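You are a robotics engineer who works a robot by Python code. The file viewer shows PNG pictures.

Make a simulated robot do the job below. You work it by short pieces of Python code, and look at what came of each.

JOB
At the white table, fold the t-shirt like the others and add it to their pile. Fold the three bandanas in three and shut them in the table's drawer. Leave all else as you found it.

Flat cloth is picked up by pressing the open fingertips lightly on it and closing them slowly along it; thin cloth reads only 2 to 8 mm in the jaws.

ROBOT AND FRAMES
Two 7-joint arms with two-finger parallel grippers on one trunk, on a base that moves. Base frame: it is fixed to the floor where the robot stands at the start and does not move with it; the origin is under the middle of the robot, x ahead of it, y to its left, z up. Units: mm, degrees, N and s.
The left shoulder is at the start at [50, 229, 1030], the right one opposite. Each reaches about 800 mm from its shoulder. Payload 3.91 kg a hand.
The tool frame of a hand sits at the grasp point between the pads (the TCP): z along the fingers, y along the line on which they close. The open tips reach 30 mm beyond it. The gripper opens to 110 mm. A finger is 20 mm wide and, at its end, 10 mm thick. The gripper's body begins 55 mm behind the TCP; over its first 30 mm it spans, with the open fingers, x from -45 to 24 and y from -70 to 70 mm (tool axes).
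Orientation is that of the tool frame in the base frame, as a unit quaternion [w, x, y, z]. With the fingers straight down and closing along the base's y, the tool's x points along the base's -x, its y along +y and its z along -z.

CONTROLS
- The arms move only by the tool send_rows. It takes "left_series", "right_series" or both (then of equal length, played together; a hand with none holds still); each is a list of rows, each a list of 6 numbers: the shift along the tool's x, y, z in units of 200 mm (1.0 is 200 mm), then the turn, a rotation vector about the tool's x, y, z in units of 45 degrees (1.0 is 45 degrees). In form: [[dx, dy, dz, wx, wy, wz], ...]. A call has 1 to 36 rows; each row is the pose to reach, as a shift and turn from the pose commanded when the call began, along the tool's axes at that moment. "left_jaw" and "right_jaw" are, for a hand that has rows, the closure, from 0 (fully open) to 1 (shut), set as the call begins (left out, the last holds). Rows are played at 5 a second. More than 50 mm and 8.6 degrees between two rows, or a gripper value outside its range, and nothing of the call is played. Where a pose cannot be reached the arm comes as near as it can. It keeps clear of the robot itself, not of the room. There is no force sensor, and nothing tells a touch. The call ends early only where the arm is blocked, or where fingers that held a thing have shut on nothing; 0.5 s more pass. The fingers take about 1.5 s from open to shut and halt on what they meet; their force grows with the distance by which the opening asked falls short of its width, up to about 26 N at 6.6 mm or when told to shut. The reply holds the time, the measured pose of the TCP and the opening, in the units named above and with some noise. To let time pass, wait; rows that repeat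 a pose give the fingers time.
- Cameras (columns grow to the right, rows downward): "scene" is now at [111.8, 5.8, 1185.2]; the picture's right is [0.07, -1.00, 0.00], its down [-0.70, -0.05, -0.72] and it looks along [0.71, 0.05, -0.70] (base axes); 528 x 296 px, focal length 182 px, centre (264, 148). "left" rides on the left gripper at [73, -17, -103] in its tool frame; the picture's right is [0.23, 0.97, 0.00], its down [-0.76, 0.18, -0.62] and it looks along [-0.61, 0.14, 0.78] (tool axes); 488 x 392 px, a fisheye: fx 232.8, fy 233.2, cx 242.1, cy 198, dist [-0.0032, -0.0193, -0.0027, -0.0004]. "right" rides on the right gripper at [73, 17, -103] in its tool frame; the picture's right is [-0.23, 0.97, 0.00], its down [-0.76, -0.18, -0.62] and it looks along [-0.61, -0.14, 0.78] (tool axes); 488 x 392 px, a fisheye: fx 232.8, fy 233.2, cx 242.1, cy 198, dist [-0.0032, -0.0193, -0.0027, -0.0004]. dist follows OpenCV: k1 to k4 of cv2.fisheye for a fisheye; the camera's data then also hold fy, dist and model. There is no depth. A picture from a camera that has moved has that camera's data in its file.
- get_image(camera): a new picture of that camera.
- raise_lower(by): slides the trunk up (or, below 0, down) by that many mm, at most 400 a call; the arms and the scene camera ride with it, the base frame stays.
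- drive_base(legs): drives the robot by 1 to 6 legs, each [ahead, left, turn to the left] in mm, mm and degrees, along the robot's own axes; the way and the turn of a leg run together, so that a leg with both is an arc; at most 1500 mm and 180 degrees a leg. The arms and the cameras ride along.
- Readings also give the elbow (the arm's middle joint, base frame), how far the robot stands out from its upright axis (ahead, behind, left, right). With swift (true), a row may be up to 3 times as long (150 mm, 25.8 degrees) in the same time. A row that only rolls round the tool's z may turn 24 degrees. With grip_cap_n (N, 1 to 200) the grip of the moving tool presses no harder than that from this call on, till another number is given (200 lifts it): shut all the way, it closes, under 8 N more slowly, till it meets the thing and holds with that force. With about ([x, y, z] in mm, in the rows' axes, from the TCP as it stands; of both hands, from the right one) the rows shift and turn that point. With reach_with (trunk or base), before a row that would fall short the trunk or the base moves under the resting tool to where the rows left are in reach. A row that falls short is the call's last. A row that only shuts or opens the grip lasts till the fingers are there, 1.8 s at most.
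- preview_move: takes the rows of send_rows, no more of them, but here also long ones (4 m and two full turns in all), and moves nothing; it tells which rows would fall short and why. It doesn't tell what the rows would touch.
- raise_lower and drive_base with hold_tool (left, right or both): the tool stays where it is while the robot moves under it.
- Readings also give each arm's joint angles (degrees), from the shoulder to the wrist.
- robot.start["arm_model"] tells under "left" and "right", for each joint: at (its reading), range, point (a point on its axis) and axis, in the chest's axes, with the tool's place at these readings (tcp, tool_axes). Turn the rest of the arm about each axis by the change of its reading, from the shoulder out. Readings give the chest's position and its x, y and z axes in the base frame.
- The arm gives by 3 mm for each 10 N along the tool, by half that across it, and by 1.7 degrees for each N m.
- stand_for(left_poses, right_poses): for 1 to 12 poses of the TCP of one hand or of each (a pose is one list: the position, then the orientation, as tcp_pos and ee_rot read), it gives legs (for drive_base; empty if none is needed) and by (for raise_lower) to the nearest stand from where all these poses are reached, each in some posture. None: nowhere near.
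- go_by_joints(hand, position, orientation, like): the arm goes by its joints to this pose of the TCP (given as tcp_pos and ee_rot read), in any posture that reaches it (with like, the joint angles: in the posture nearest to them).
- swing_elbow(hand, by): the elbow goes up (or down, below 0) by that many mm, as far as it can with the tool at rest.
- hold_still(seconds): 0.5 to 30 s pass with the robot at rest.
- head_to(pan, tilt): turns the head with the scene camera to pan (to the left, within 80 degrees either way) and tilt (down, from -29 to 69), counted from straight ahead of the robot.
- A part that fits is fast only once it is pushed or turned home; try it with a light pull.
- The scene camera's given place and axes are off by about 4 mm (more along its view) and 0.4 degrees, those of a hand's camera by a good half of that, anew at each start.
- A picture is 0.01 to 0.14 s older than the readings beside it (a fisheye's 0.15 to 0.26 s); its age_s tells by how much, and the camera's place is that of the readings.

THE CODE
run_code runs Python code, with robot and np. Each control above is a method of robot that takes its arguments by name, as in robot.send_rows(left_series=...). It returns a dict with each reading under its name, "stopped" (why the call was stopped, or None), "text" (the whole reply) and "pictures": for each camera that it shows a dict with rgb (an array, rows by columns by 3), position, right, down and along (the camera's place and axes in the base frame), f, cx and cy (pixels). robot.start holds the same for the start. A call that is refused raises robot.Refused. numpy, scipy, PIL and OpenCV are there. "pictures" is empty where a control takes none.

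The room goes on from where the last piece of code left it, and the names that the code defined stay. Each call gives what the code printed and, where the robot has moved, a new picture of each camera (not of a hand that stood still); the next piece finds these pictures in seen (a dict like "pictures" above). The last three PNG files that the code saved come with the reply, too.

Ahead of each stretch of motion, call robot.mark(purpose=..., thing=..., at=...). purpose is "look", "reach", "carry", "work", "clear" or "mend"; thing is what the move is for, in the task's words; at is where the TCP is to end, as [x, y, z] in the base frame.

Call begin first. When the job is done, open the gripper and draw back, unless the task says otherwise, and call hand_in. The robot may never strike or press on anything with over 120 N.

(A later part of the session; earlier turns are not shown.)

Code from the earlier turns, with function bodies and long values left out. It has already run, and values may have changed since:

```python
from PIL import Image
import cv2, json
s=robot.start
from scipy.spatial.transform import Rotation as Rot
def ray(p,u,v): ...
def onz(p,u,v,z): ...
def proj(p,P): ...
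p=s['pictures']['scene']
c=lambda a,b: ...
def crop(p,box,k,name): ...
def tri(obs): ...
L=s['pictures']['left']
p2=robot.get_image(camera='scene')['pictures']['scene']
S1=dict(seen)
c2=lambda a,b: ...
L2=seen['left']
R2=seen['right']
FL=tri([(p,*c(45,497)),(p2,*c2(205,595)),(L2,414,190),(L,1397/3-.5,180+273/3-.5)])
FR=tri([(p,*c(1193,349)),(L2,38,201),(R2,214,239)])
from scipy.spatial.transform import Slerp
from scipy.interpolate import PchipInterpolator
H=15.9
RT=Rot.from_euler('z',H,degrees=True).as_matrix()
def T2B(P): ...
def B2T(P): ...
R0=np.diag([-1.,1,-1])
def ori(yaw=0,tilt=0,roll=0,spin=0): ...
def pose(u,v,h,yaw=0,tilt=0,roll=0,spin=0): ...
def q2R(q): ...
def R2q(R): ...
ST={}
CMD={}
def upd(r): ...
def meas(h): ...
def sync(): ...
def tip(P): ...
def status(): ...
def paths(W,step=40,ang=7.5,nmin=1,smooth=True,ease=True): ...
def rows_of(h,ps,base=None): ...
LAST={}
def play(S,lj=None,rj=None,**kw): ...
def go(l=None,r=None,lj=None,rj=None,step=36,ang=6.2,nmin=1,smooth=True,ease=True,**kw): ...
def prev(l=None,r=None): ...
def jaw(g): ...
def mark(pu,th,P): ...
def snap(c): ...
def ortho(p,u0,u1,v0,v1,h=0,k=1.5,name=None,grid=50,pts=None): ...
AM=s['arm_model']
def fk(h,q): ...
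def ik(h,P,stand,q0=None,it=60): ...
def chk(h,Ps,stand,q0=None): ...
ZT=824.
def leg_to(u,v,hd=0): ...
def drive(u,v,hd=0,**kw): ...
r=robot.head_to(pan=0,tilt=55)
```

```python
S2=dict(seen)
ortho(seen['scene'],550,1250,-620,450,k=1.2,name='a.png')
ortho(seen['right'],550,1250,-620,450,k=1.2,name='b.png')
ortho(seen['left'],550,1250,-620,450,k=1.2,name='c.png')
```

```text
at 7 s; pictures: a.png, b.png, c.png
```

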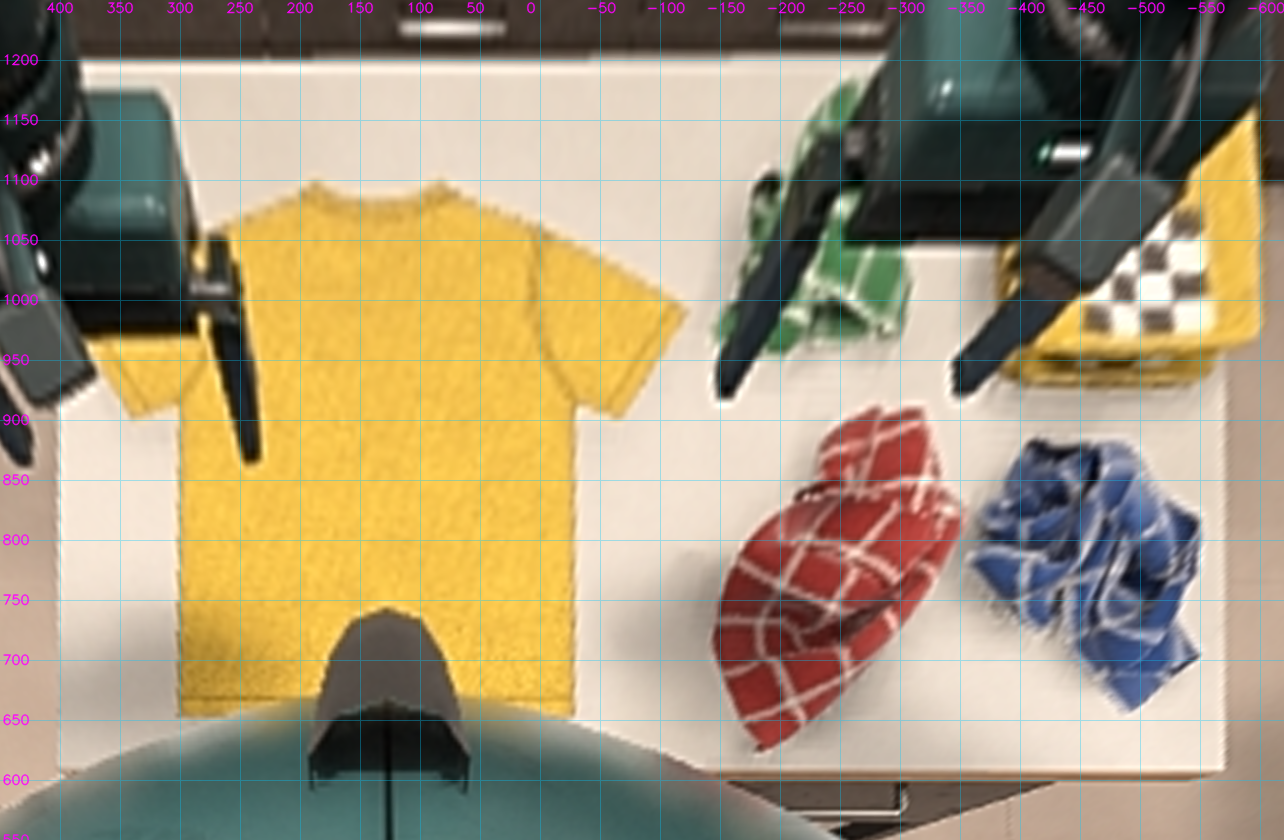

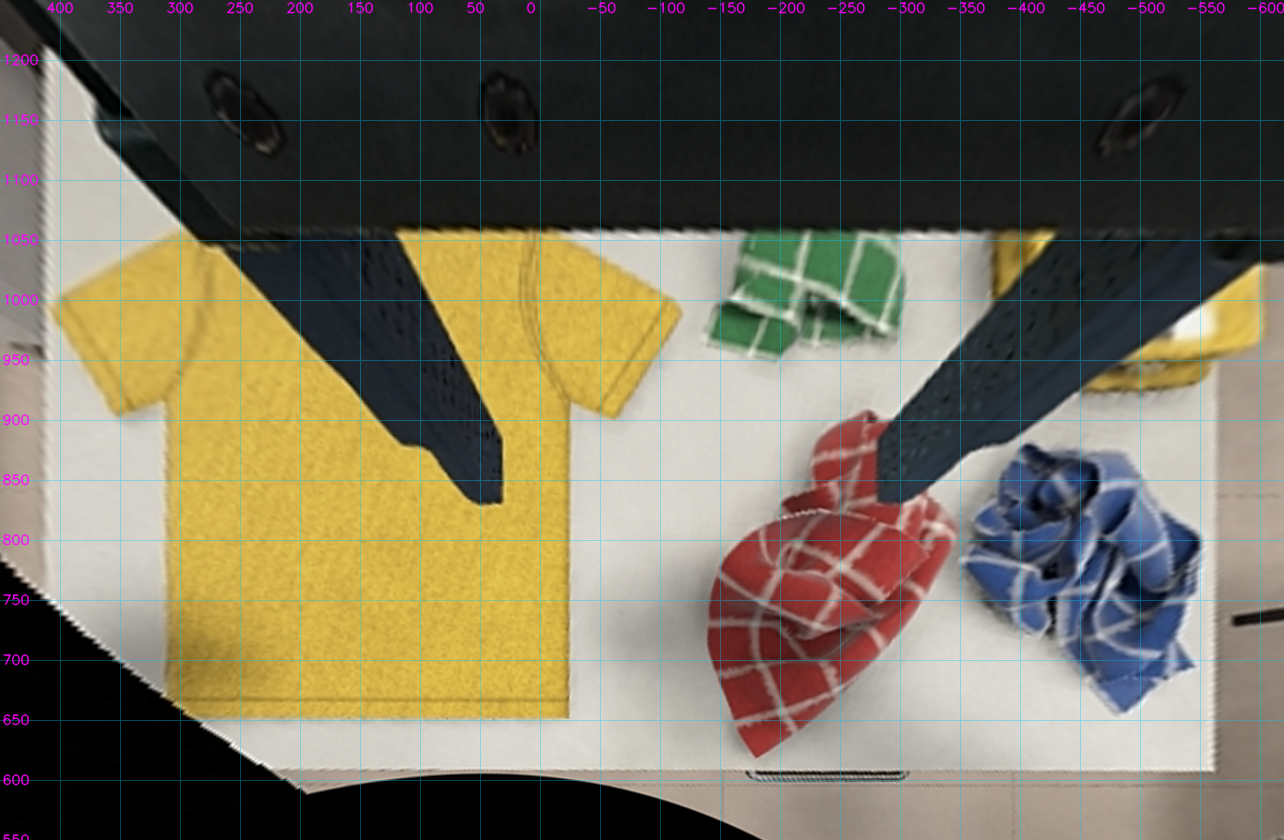

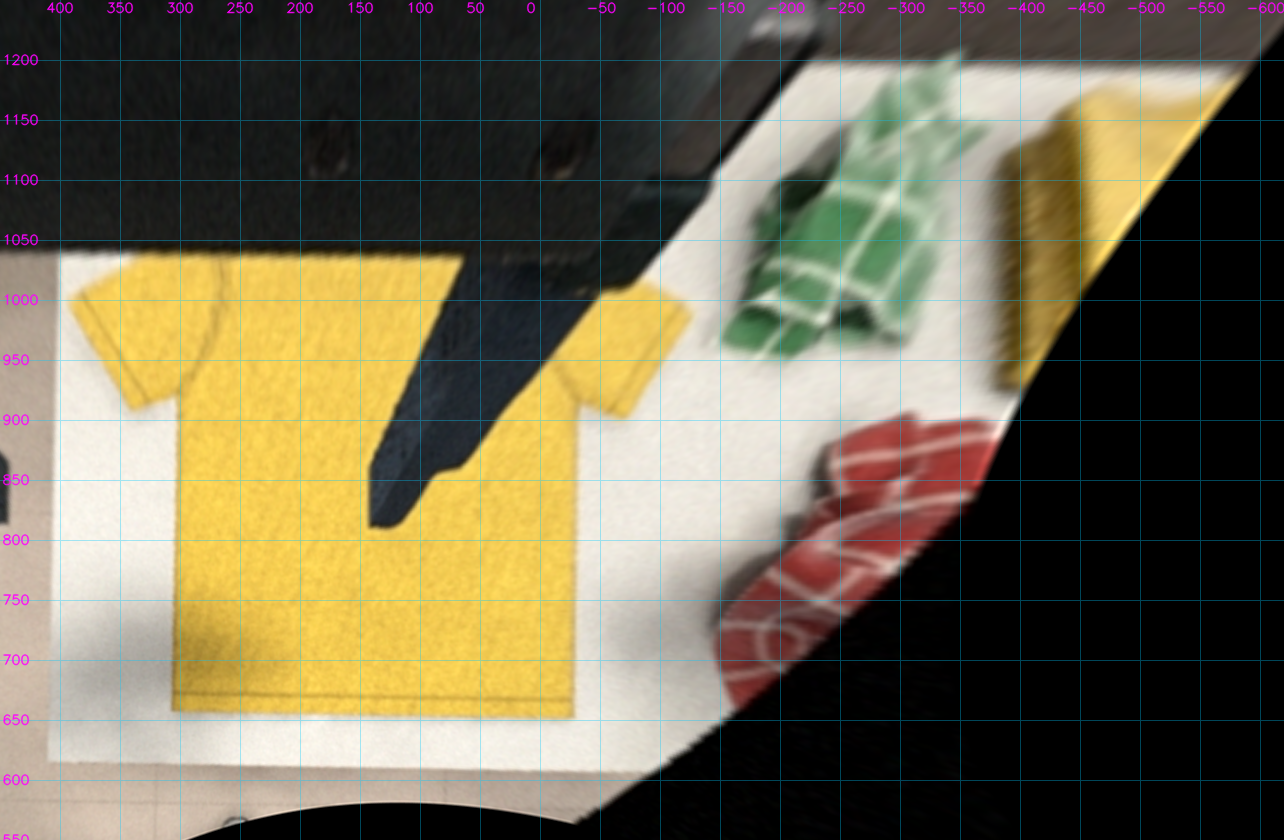

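```python
st=(313,134,0,1160)
q=chk('left',[pose(968,345,0,0,28),pose(968,230,90,0,28),pose(968,135,12,0,28,0),pose(968,135,12,0,28,20)],st)
q=chk('right',[pose(674,273,0,0,10),pose(674,200,12,0,10),pose(674,200,12,0,10,25)],st)
mark('reach','the t-shirt',pose(968,345,30,0,28))
r=robot.raise_lower(by=-110);upd(r);sync()
go(l=[pose(880,335,90,0,20),pose(968,345,30,0,28)],r=[pose(690,140,100,0,8),pose(674,273,30,0,10)],lj=jaw(42),rj=jaw(42))
status()
```

```text
left [968. 345.   0.] err 0 [72, 33, -86, 70, -123, 59, -134] elb [622. 513. 253.] wr [865. 345. 194.]
left [968. 230.  90.] err 0 [81, 20, -84, 70, -122, 72, -126] elb [658. 448. 289.] wr [865. 230. 284.]
left [968. 135.  12.] err 0 [74, 2, -88, 52, -127, 65, -122] elb [662. 352. 253.] wr [865. 135. 206.]
left [968. 135.  12.] err 1 [75, -20, -91, 20, -134, 74, -125] elb [637. 238. 260.] wr [870.  60. 195.]
right [674. 273.   0.] err 0 [71, -9, -94, 86, -119, 89, -84] elb [649. -27. 235.] wr [636. 273. 217.]
right [674. 200.  12.] err 0 [72, 5, -93, 102, -118, 90, -82] elb [ 659. -100.  240.] wr [636. 200. 229.]
right [674. 200.  12.] err 0 [65, 22, -90, 114, -126, 66, -88] elb [ 630. -193.  211.] wr [639. 107. 208.]
left tip [968.6 345.   28.9] cmd [968. 345.  30.] dang 0.3 gap 41.8 q [75, 34, -85, 73, -121, 62, -135] elb [624. 519. 265.]
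right tip [674.3 272.8  28.1] cmd [674. 273.  30.] dang 0.2 gap 41.6 q [76, -9, -94, 88, -114, 90, -82] elb [657. -26. 259.]
base [313. 134.] hd 0.1 chest z 1158.7 t 11.7 stopped None
at 12 s; pictures: scene, right, left
```

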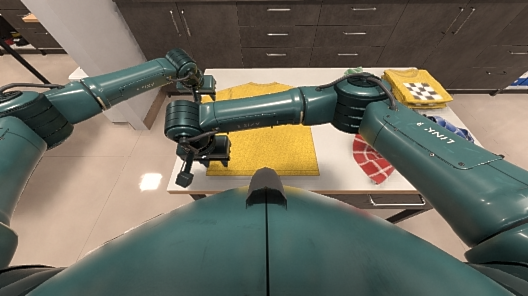

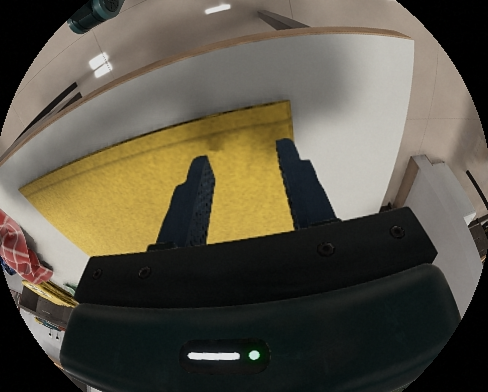

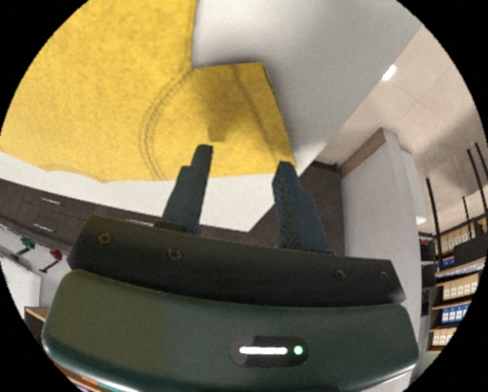

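```python
S3=dict(seen)
def triT(obs):
    X,e=tri(obs);t=B2T(X);t[2]-=ZT;return t.round(1),e
def onT(p,u,v,h=0):
    t=B2T(onz(p,u,v,ZT+h));t[...,2]-=ZT;return t.round(1)
print('hem L',triT([(S3['right'],290.5,100),(S2['left'],280.5,66.5)]), triT([(S3['right'],290.5,100),(S2['right'],445,45)]))
print('hem R',triT([(S3['right'],19,189),(S2['right'],282,29.5)]))
print('corner FL',triT([(S3['right'],414,40),(S2['left'],350,63),(S1['left'],414,190)]))
print('cuff',triT([(S3['left'],262.5,62),(S2['left'],260,201)]))
print('armpit',triT([(S3['left'],193,69),(S2['left'],239,203)]))
a=ortho(S3['right'],590,760,170,420,k=3.5,grid=20);b=ortho(S3['left'],860,1060,170,420,k=3.5,grid=20)
Image.fromarray(np.vstack([b,a])).save('a.png')
ims=[snap('scene') for _ in range(4)];pp=dict(ims[0]);pp['rgb']=np.mean([i['rgb'] for i in ims],0).astype(np.uint8)
crop(pp,(370,55,470,125),12,'b.png')
Image.fromarray(np.hstack([ortho(x,880,1220,-620,-340,h=35,k=1.8,grid=20) for x in (p,p2,pp)])).save('c.png')
```

```text
hem L (array([660.1, 313.1, -16.8]), [2.2, 2.2]) (array([655.6, 314.6,   3.5]), [5.3, 5.3])
hem R (array([651.1, -21. ,  -2.4]), [0.5, 0.5])
corner FL (array([613. , 408.7,   2.2]), [7.3, 2.9, 5.9])
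cuff (array([913.6, 343.3,  -5. ]), [1.1, 1.1])
armpit (array([927.3, 304.2,  -4. ]), [1.1, 1.1])
at 12 s; pictures: a.png, b.png, c.png
```

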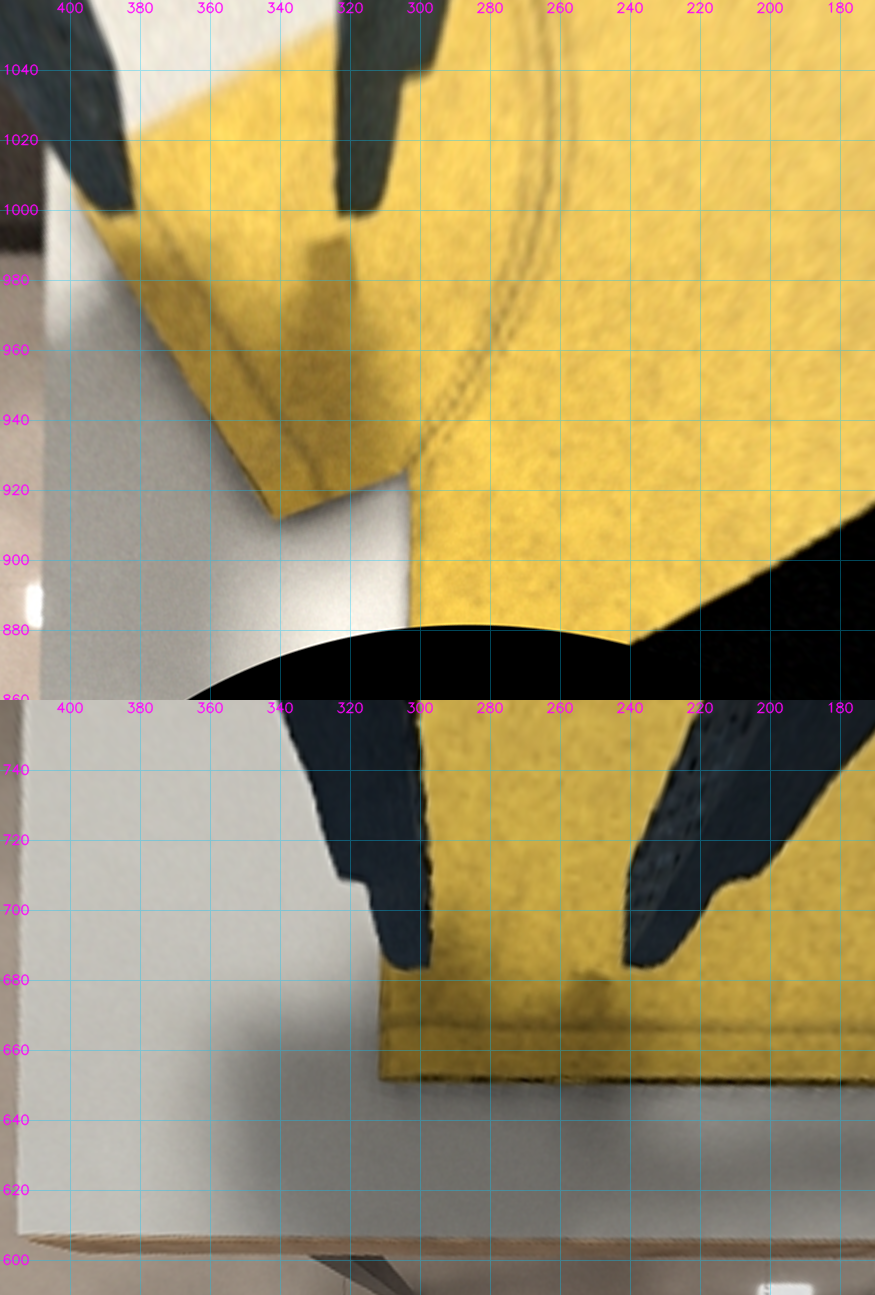

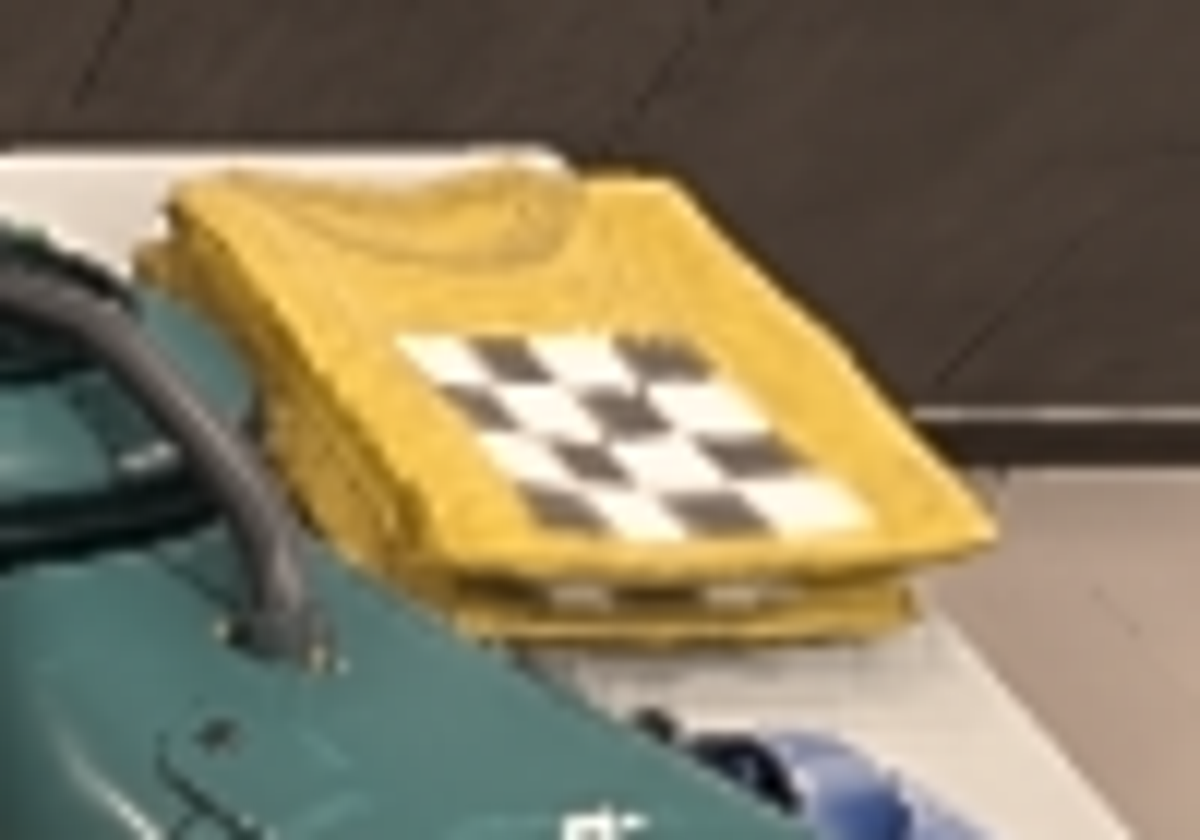

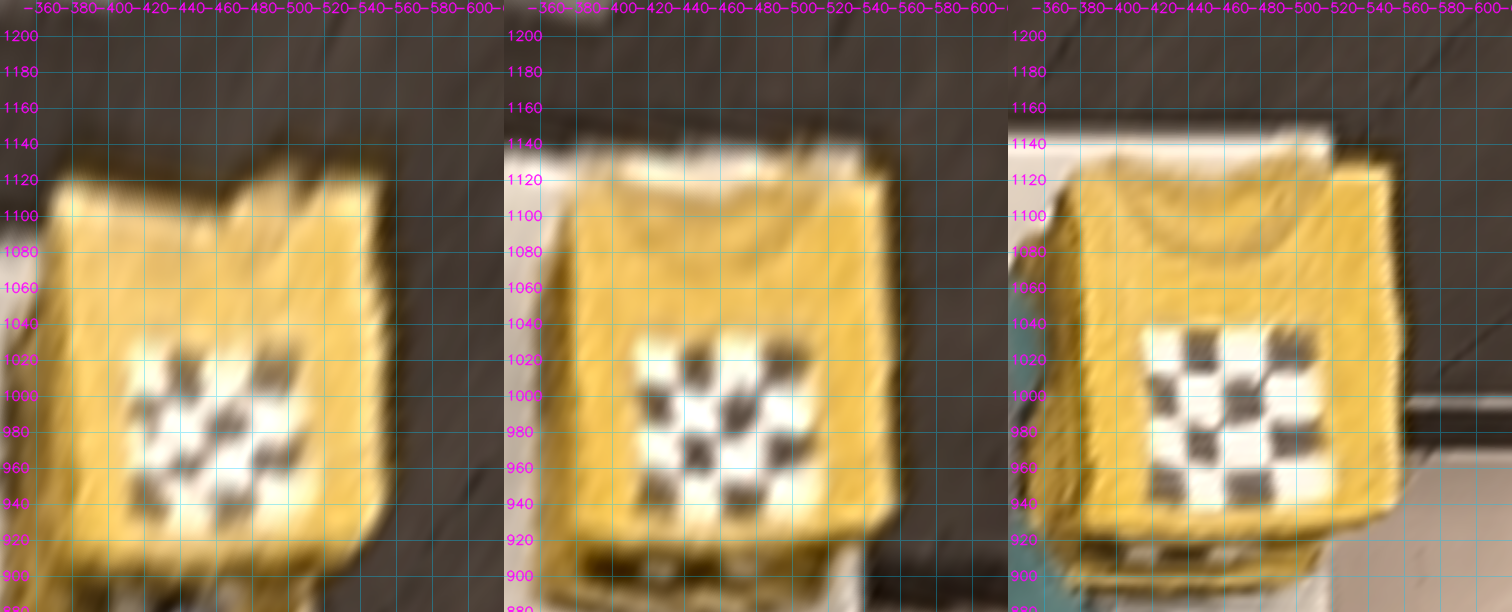

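```python
mark('reach','the t-shirt',pose(977,345,0,0,28))
go(l=pose(977,345,0,0,28),r=pose(672,279,-2,0,10),step=8)
status()
```

```text
left tip [977.6 344.3   8.1] cmd [977. 345.   0.] dang 0.5 gap 41.6 q [73, 32, -86, 68, -121, 58, -136] elb [627. 508. 255.]
right tip [672.  278.6  -0. ] cmd [672. 279.  -2.] dang 0.3 gap 41.4 q [73, -11, -97, 85, -116, 87, -82] elb [652. -19. 246.]
base [313. 134.] hd 0.1 chest z 1158.9 t 13.1 stopped None
at 13 s; pictures: scene, right, left
```

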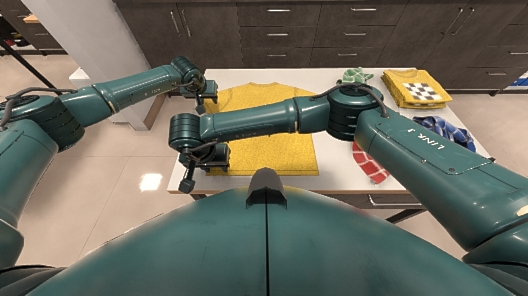

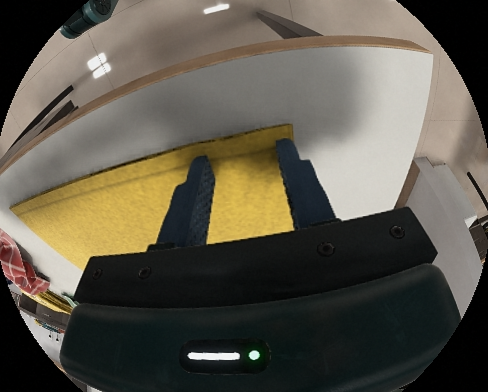

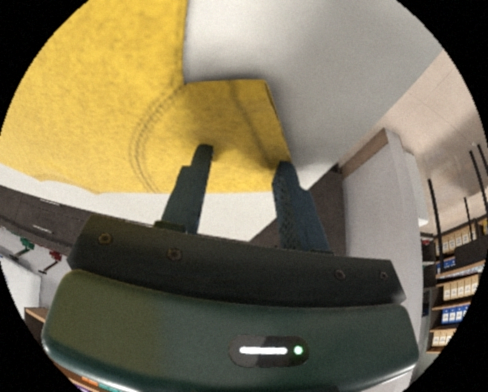

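```python
mark('work','the t-shirt',pose(977,345,5,0,28))
go(l=pose(977,345,5,0,28),r=pose(672,279,-2.5,0,10),lj=1,rj=1,nmin=7,grip_cap_n=7)
status()
```

```text
left tip [978.5 343.7   8.4] cmd [977. 345.   5.] dang 0.6 gap 3.7 q [73, 32, -86, 68, -122, 58, -136] elb [628. 507. 255.]
right tip [ 6.723e+02  2.793e+02 -1.000e-01] cmd [672.  279.   -2.5] dang 0.2 gap 5.0 q [73, -11, -97, 85, -116, 87, -82] elb [652. -19. 246.]
base [313. 134.] hd 0.1 chest z 1158.6 t 17.7 stopped None
at 18 s; pictures: scene, right, left
```

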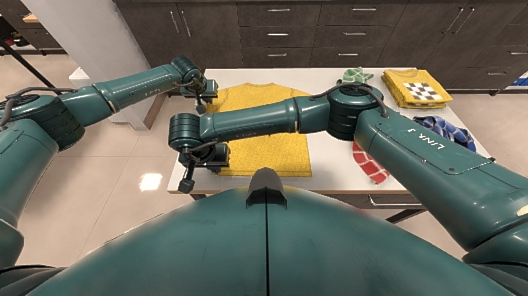

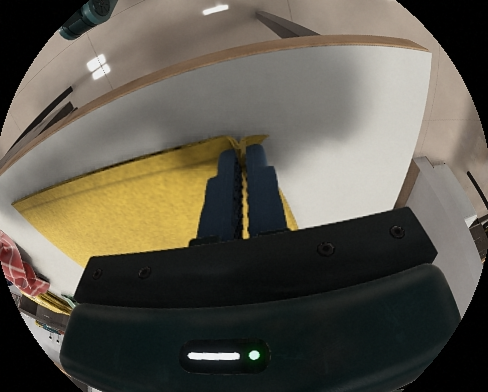

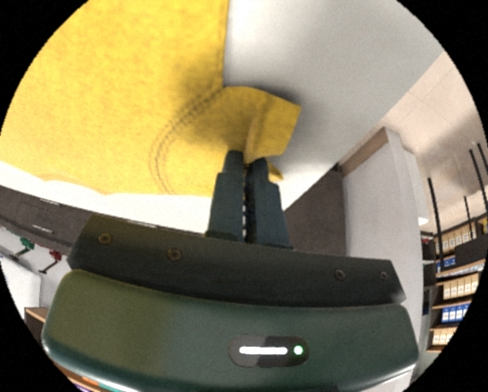

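```python
np.set_printoptions(suppress=True,precision=1)
a=ortho(seen['right'],590,760,-60,420,k=2.5,grid=20);b=ortho(seen['left'],860,1120,-60,420,k=2.5,grid=20)
Image.fromarray(np.vstack([b,a])).save('a.png')
ortho(seen['scene'],550,1250,-200,450,k=1.2,name='b.png')
Image.fromarray(np.hstack([cv2.resize(seen[c]['rgb'][70:220,170:320],None,fx=4,fy=4,interpolation=cv2.INTER_CUBIC) for c in('left','right')])).save('c.png')
```

```text
at 18 s; pictures: a.png, b.png, c.png
```

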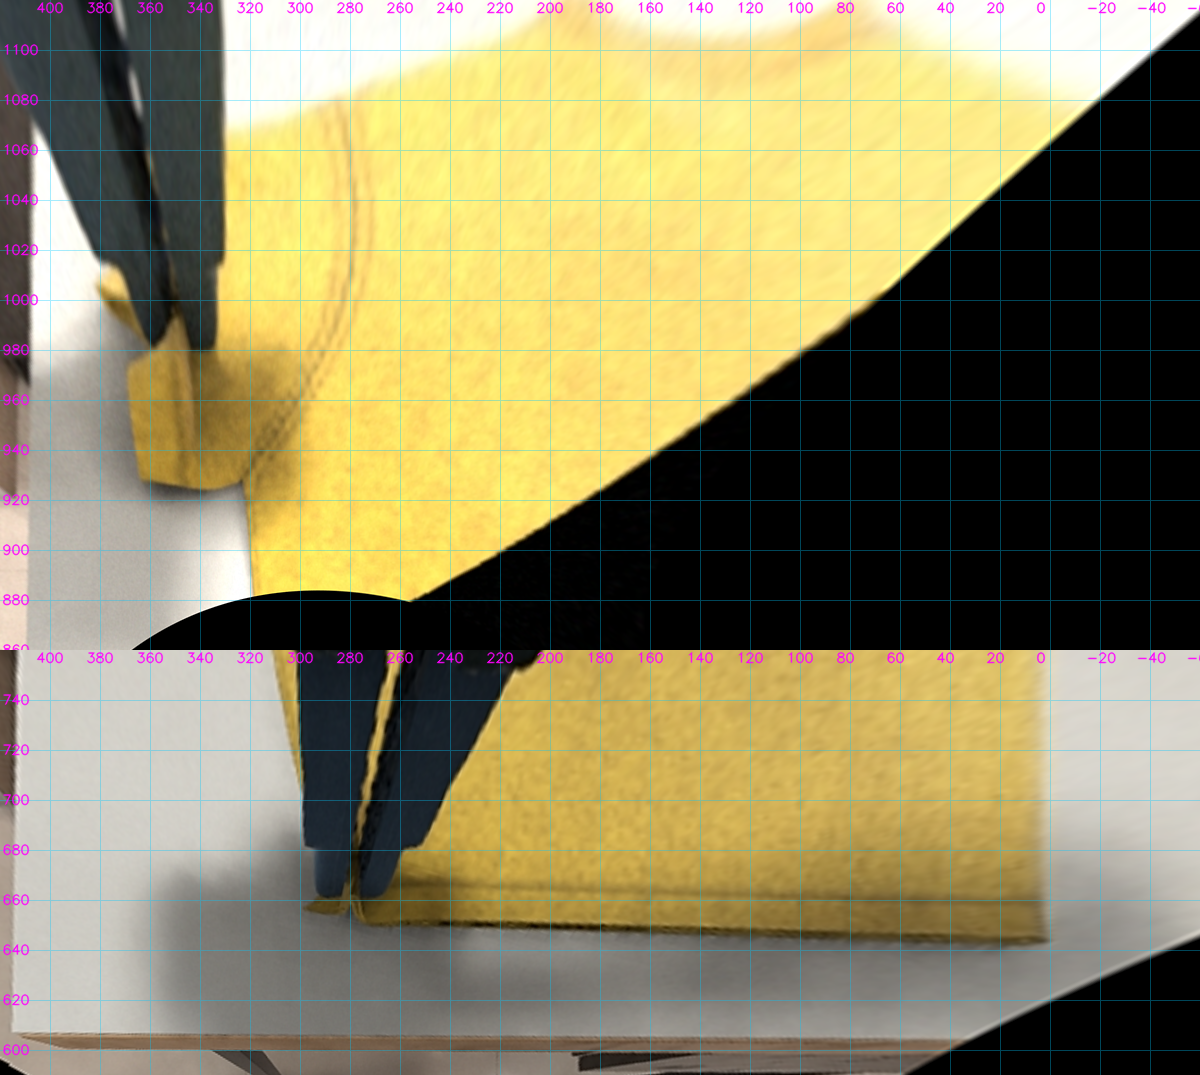

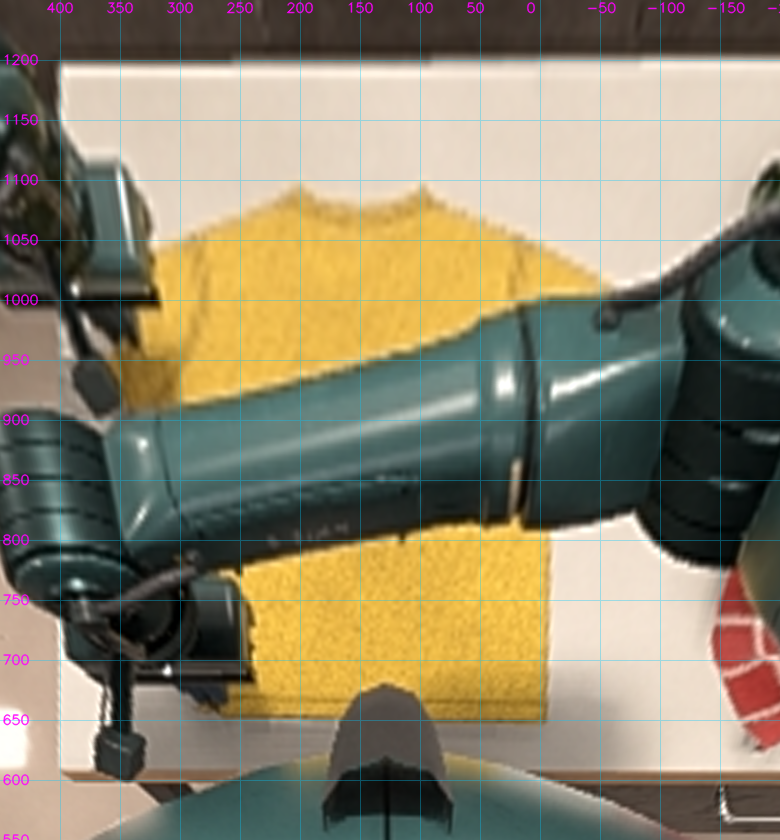

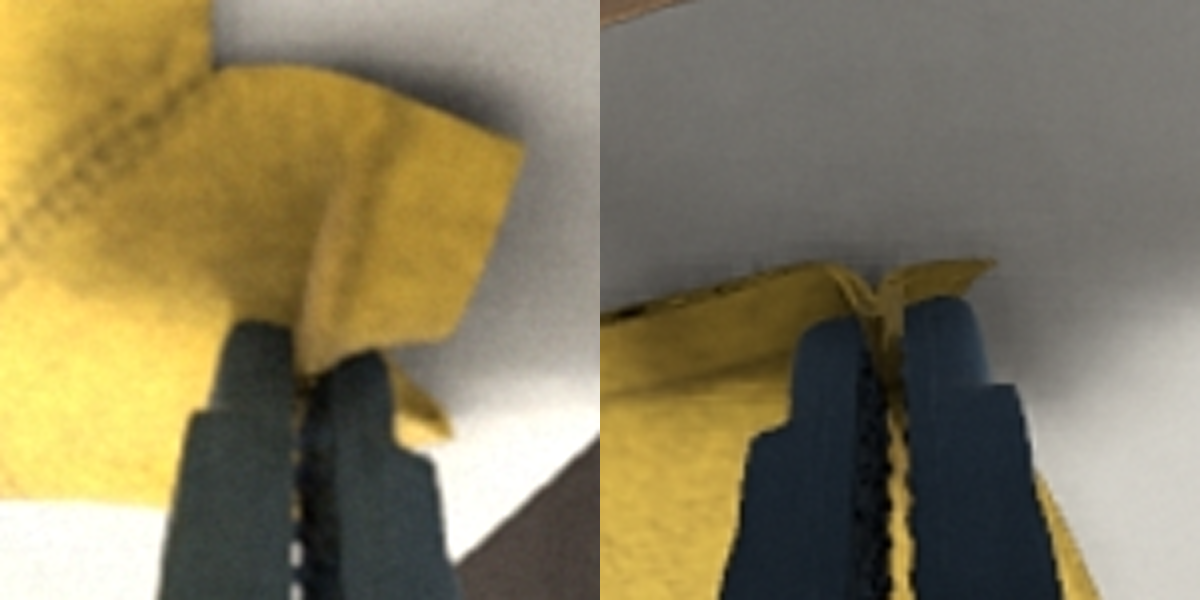

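```python
def arc(a,b,hh,n=6,o0=(0,0,0),o1=(0,0,0)):
    a=np.array(a,float);b=np.array(b,float);out=[]
    for t in np.linspace(0,1,n+1)[1:]:
        w=(1-np.cos(np.pi*t))/2;P=a+(b-a)*w;P[2]+=hh*np.sin(np.pi*t)
        out.append(pose(*P,*(np.array(o0)+(np.array(o1)-np.array(o0))*t)))
    return out
Lp=arc((977,345,8),(975,146,16),75,6,(0,28,0),(0,30,10))
Rp=arc((672,279,0),(672,232,10),22,6,(0,10,0),(0,10,30))
chk('left',Lp[-1:],st);chk('right',Rp[-1:],st)
mark('work','the t-shirt',Lp[-1])
go(l=Lp,r=Rp,lj=1,rj=1,step=22,grip_cap_n=20);status()
```

```text
left [975. 146.  16.] err 0 [75, -4, -90, 44, -132, 71, -120] elb [661. 320. 259.] wr [867. 108. 204.]
right [672. 232.  10.] err 0 [66, 19, -93, 111, -127, 59, -86] elb [ 637. -178.  215.] wr [639. 122. 198.]
left tip [975.2 145.3  14.5] cmd [975. 146.  16.] dang 0.2 gap 3.1 q [76, -4, -93, 45, -130, 70, -119] elb [663. 321. 263.]
right tip [672.6 231.4   9.2] cmd [672. 232.  10.] dang 0.3 gap 3.8 q [65, 19, -92, 111, -127, 60, -87] elb [ 634. -179.  209.]
base [313. 134.] hd 0.1 chest z 1161.7 t 21.3 stopped None
at 21 s; pictures: scene, right, left
```

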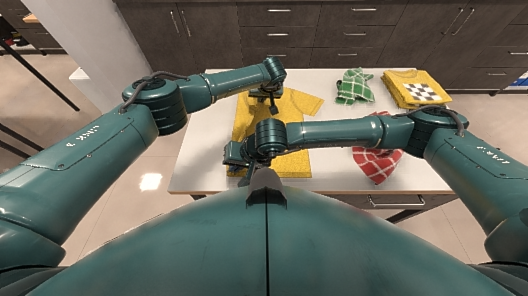

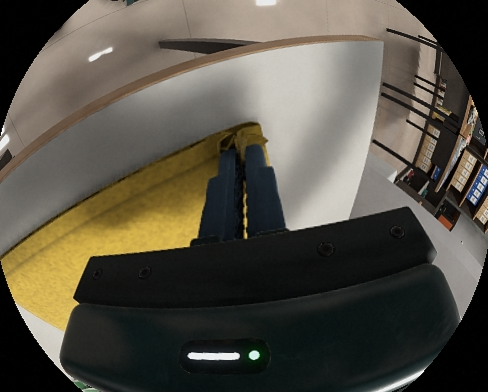

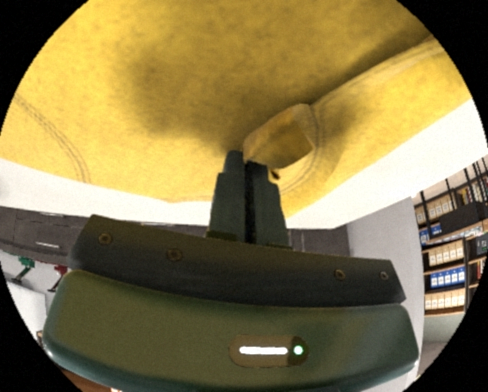

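```python
def zoom(ps,box=(140,60,350,230),k=3.4,name='c.png'):
    Image.fromarray(np.hstack([cv2.resize(x['rgb'][box[1]:box[3],box[0]:box[2]],None,fx=k,fy=k,interpolation=cv2.INTER_CUBIC) for x in ps])).save(name)
a=ortho(seen['right'],590,760,-60,420,k=2.5,grid=20);b=ortho(seen['left'],840,1120,-60,420,h=4,k=2.5,grid=20)
Image.fromarray(np.vstack([b,a])).save('a.png')
ortho(seen['scene'],550,1250,-200,450,k=1.2,name='b.png')
zoom([seen['left'],seen['right']])
```

```text
at 21 s; pictures: a.png, b.png, c.png
```

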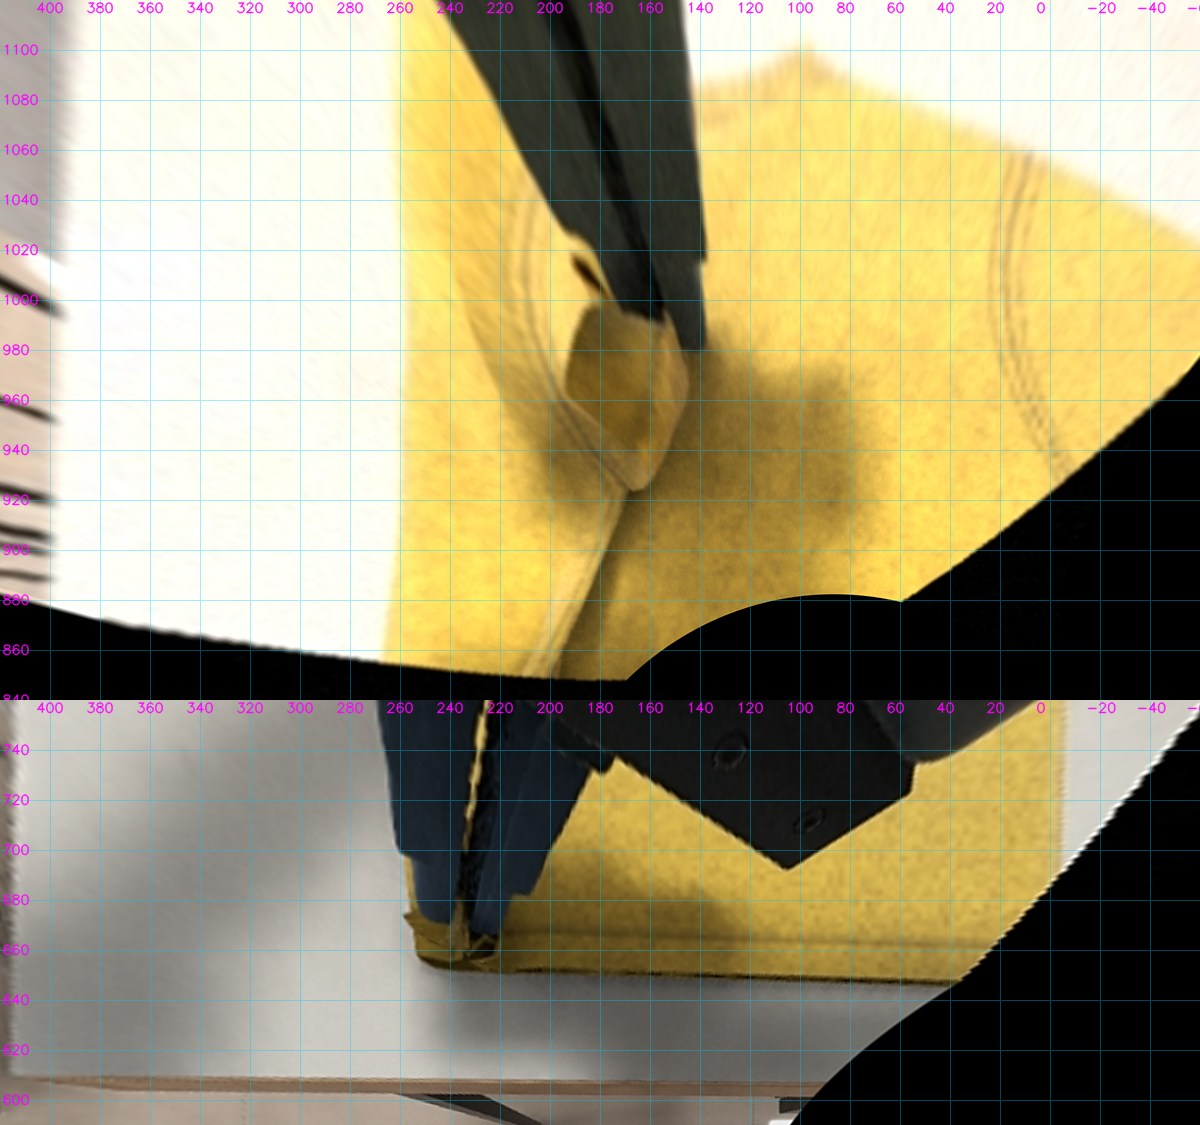

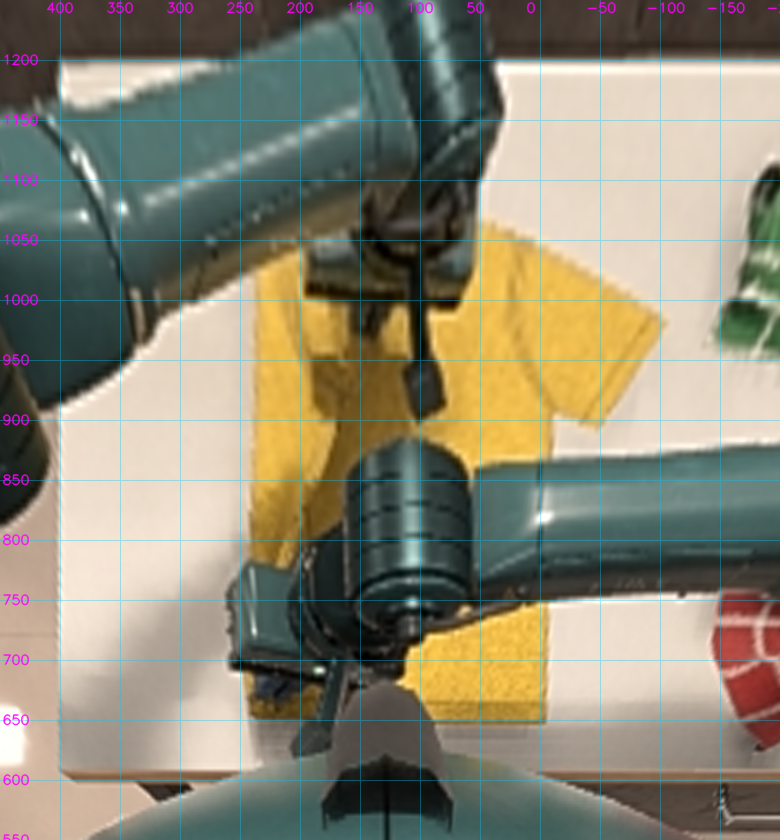

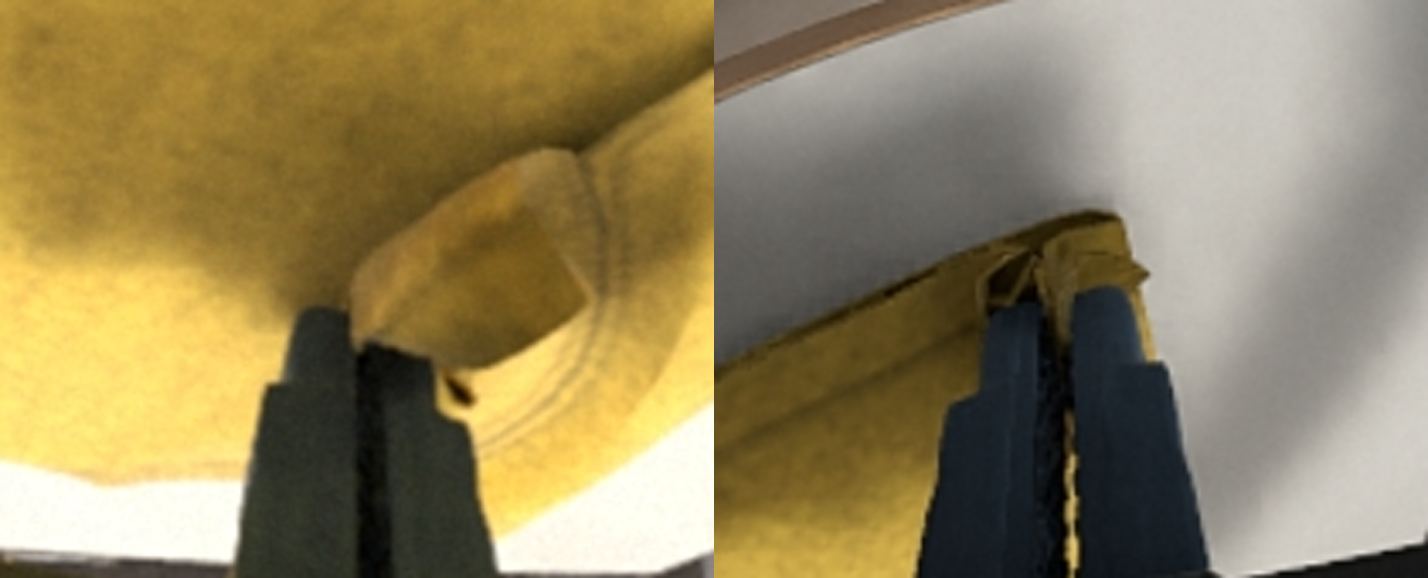

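```python
mark('clear','the t-shirt',pose(900,150,110,0,22))
go(l=[pose(975,136,24,0,30,10)],r=[pose(672,220,20,0,10,30)],lj=jaw(42),rj=jaw(42),nmin=3,grip_cap_n=200)
go(l=[pose(965,128,60,0,28,6),pose(900,170,120,0,18)],r=[pose(675,190,55,0,10,22),pose(740,-20,120,0,15)]);status()
ortho(snap('scene'),550,1250,-200,450,k=1.5,name='b.png')
```

```text
left tip [900.4 170.  118.5] cmd [900. 170. 120.] dang 0.3 gap 42.1 q [83, 14, -81, 76, -114, 87, -120] elb [668. 420. 302.]
right tip [740.2 -20.4 119.1] cmd [740. -20. 120.] dang 0.2 gap 41.9 q [86, 46, -87, 122, -106, 88, -104] elb [ 592. -306.  323.]
base [313. 134.] hd 0.1 chest z 1161.5 t 24.6 stopped None
at 25 s; pictures: scene, right, left, b.png
```

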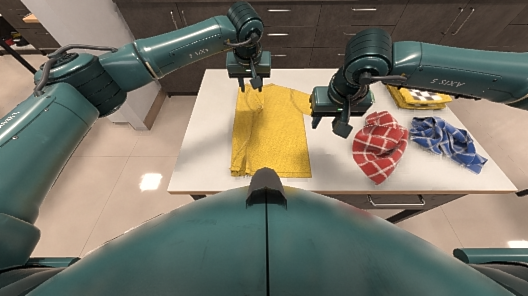

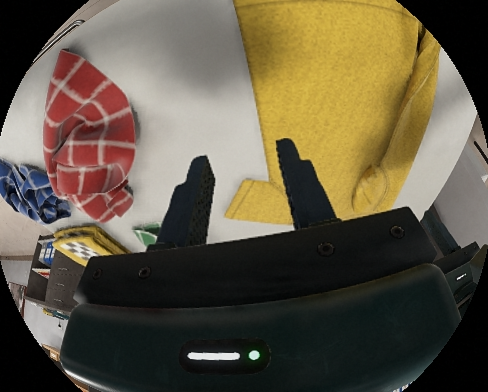

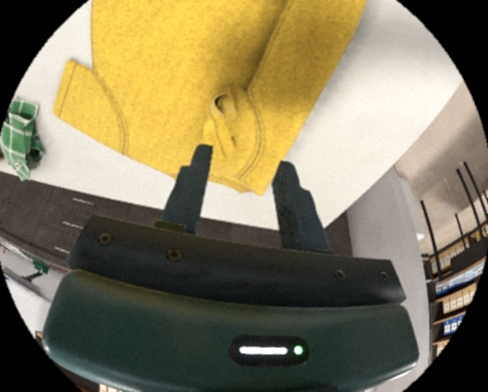

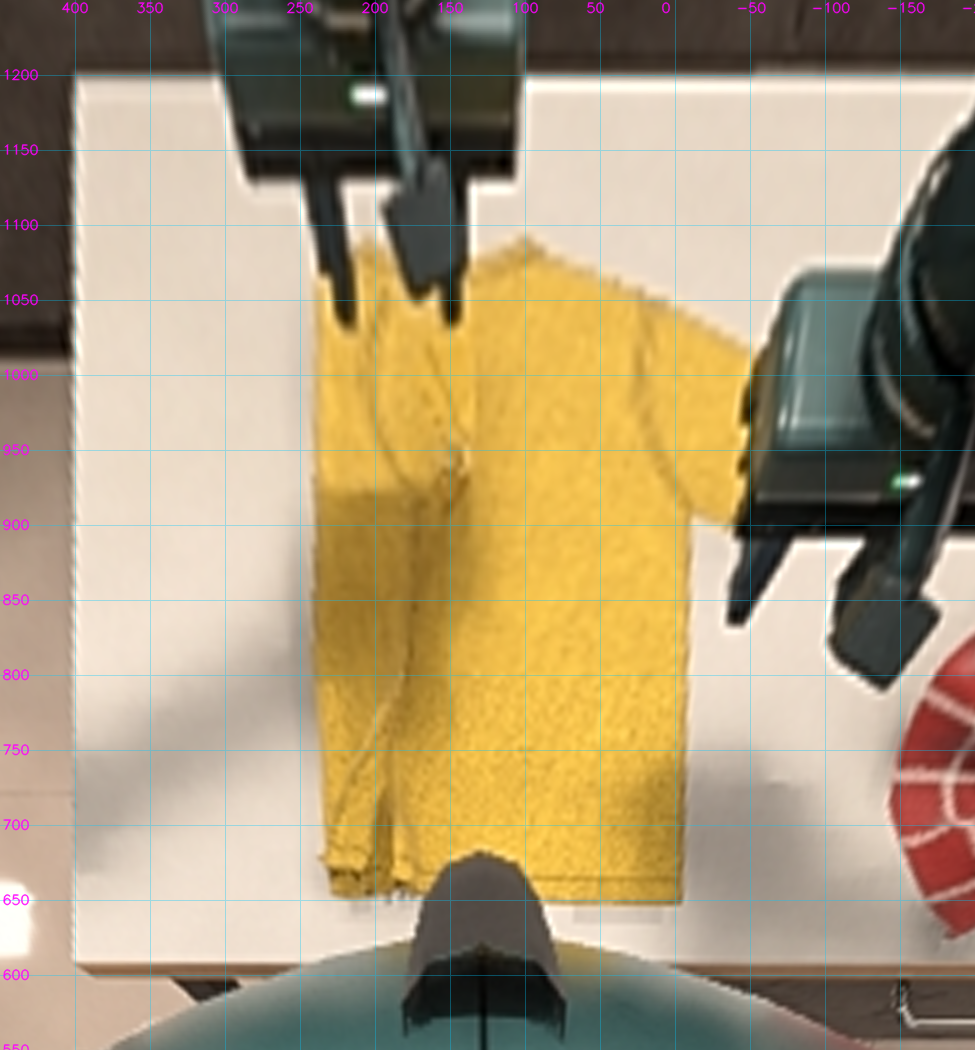

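```python
S4=dict(seen)
crop(seen['left'],(150,0,380,210),5,'a.png')
a=ortho(seen['right'],620,1100,60,330,h=8,k=2.4,grid=20);b=ortho(seen['left'],620,1100,60,330,h=8,k=2.4,grid=20)
Image.fromarray(np.hstack([b,a])).save('b.png')
crop(seen['scene'],(220,130,280,185),16,'c.png')
```

```text
at 25 s; pictures: a.png, b.png, c.png
```

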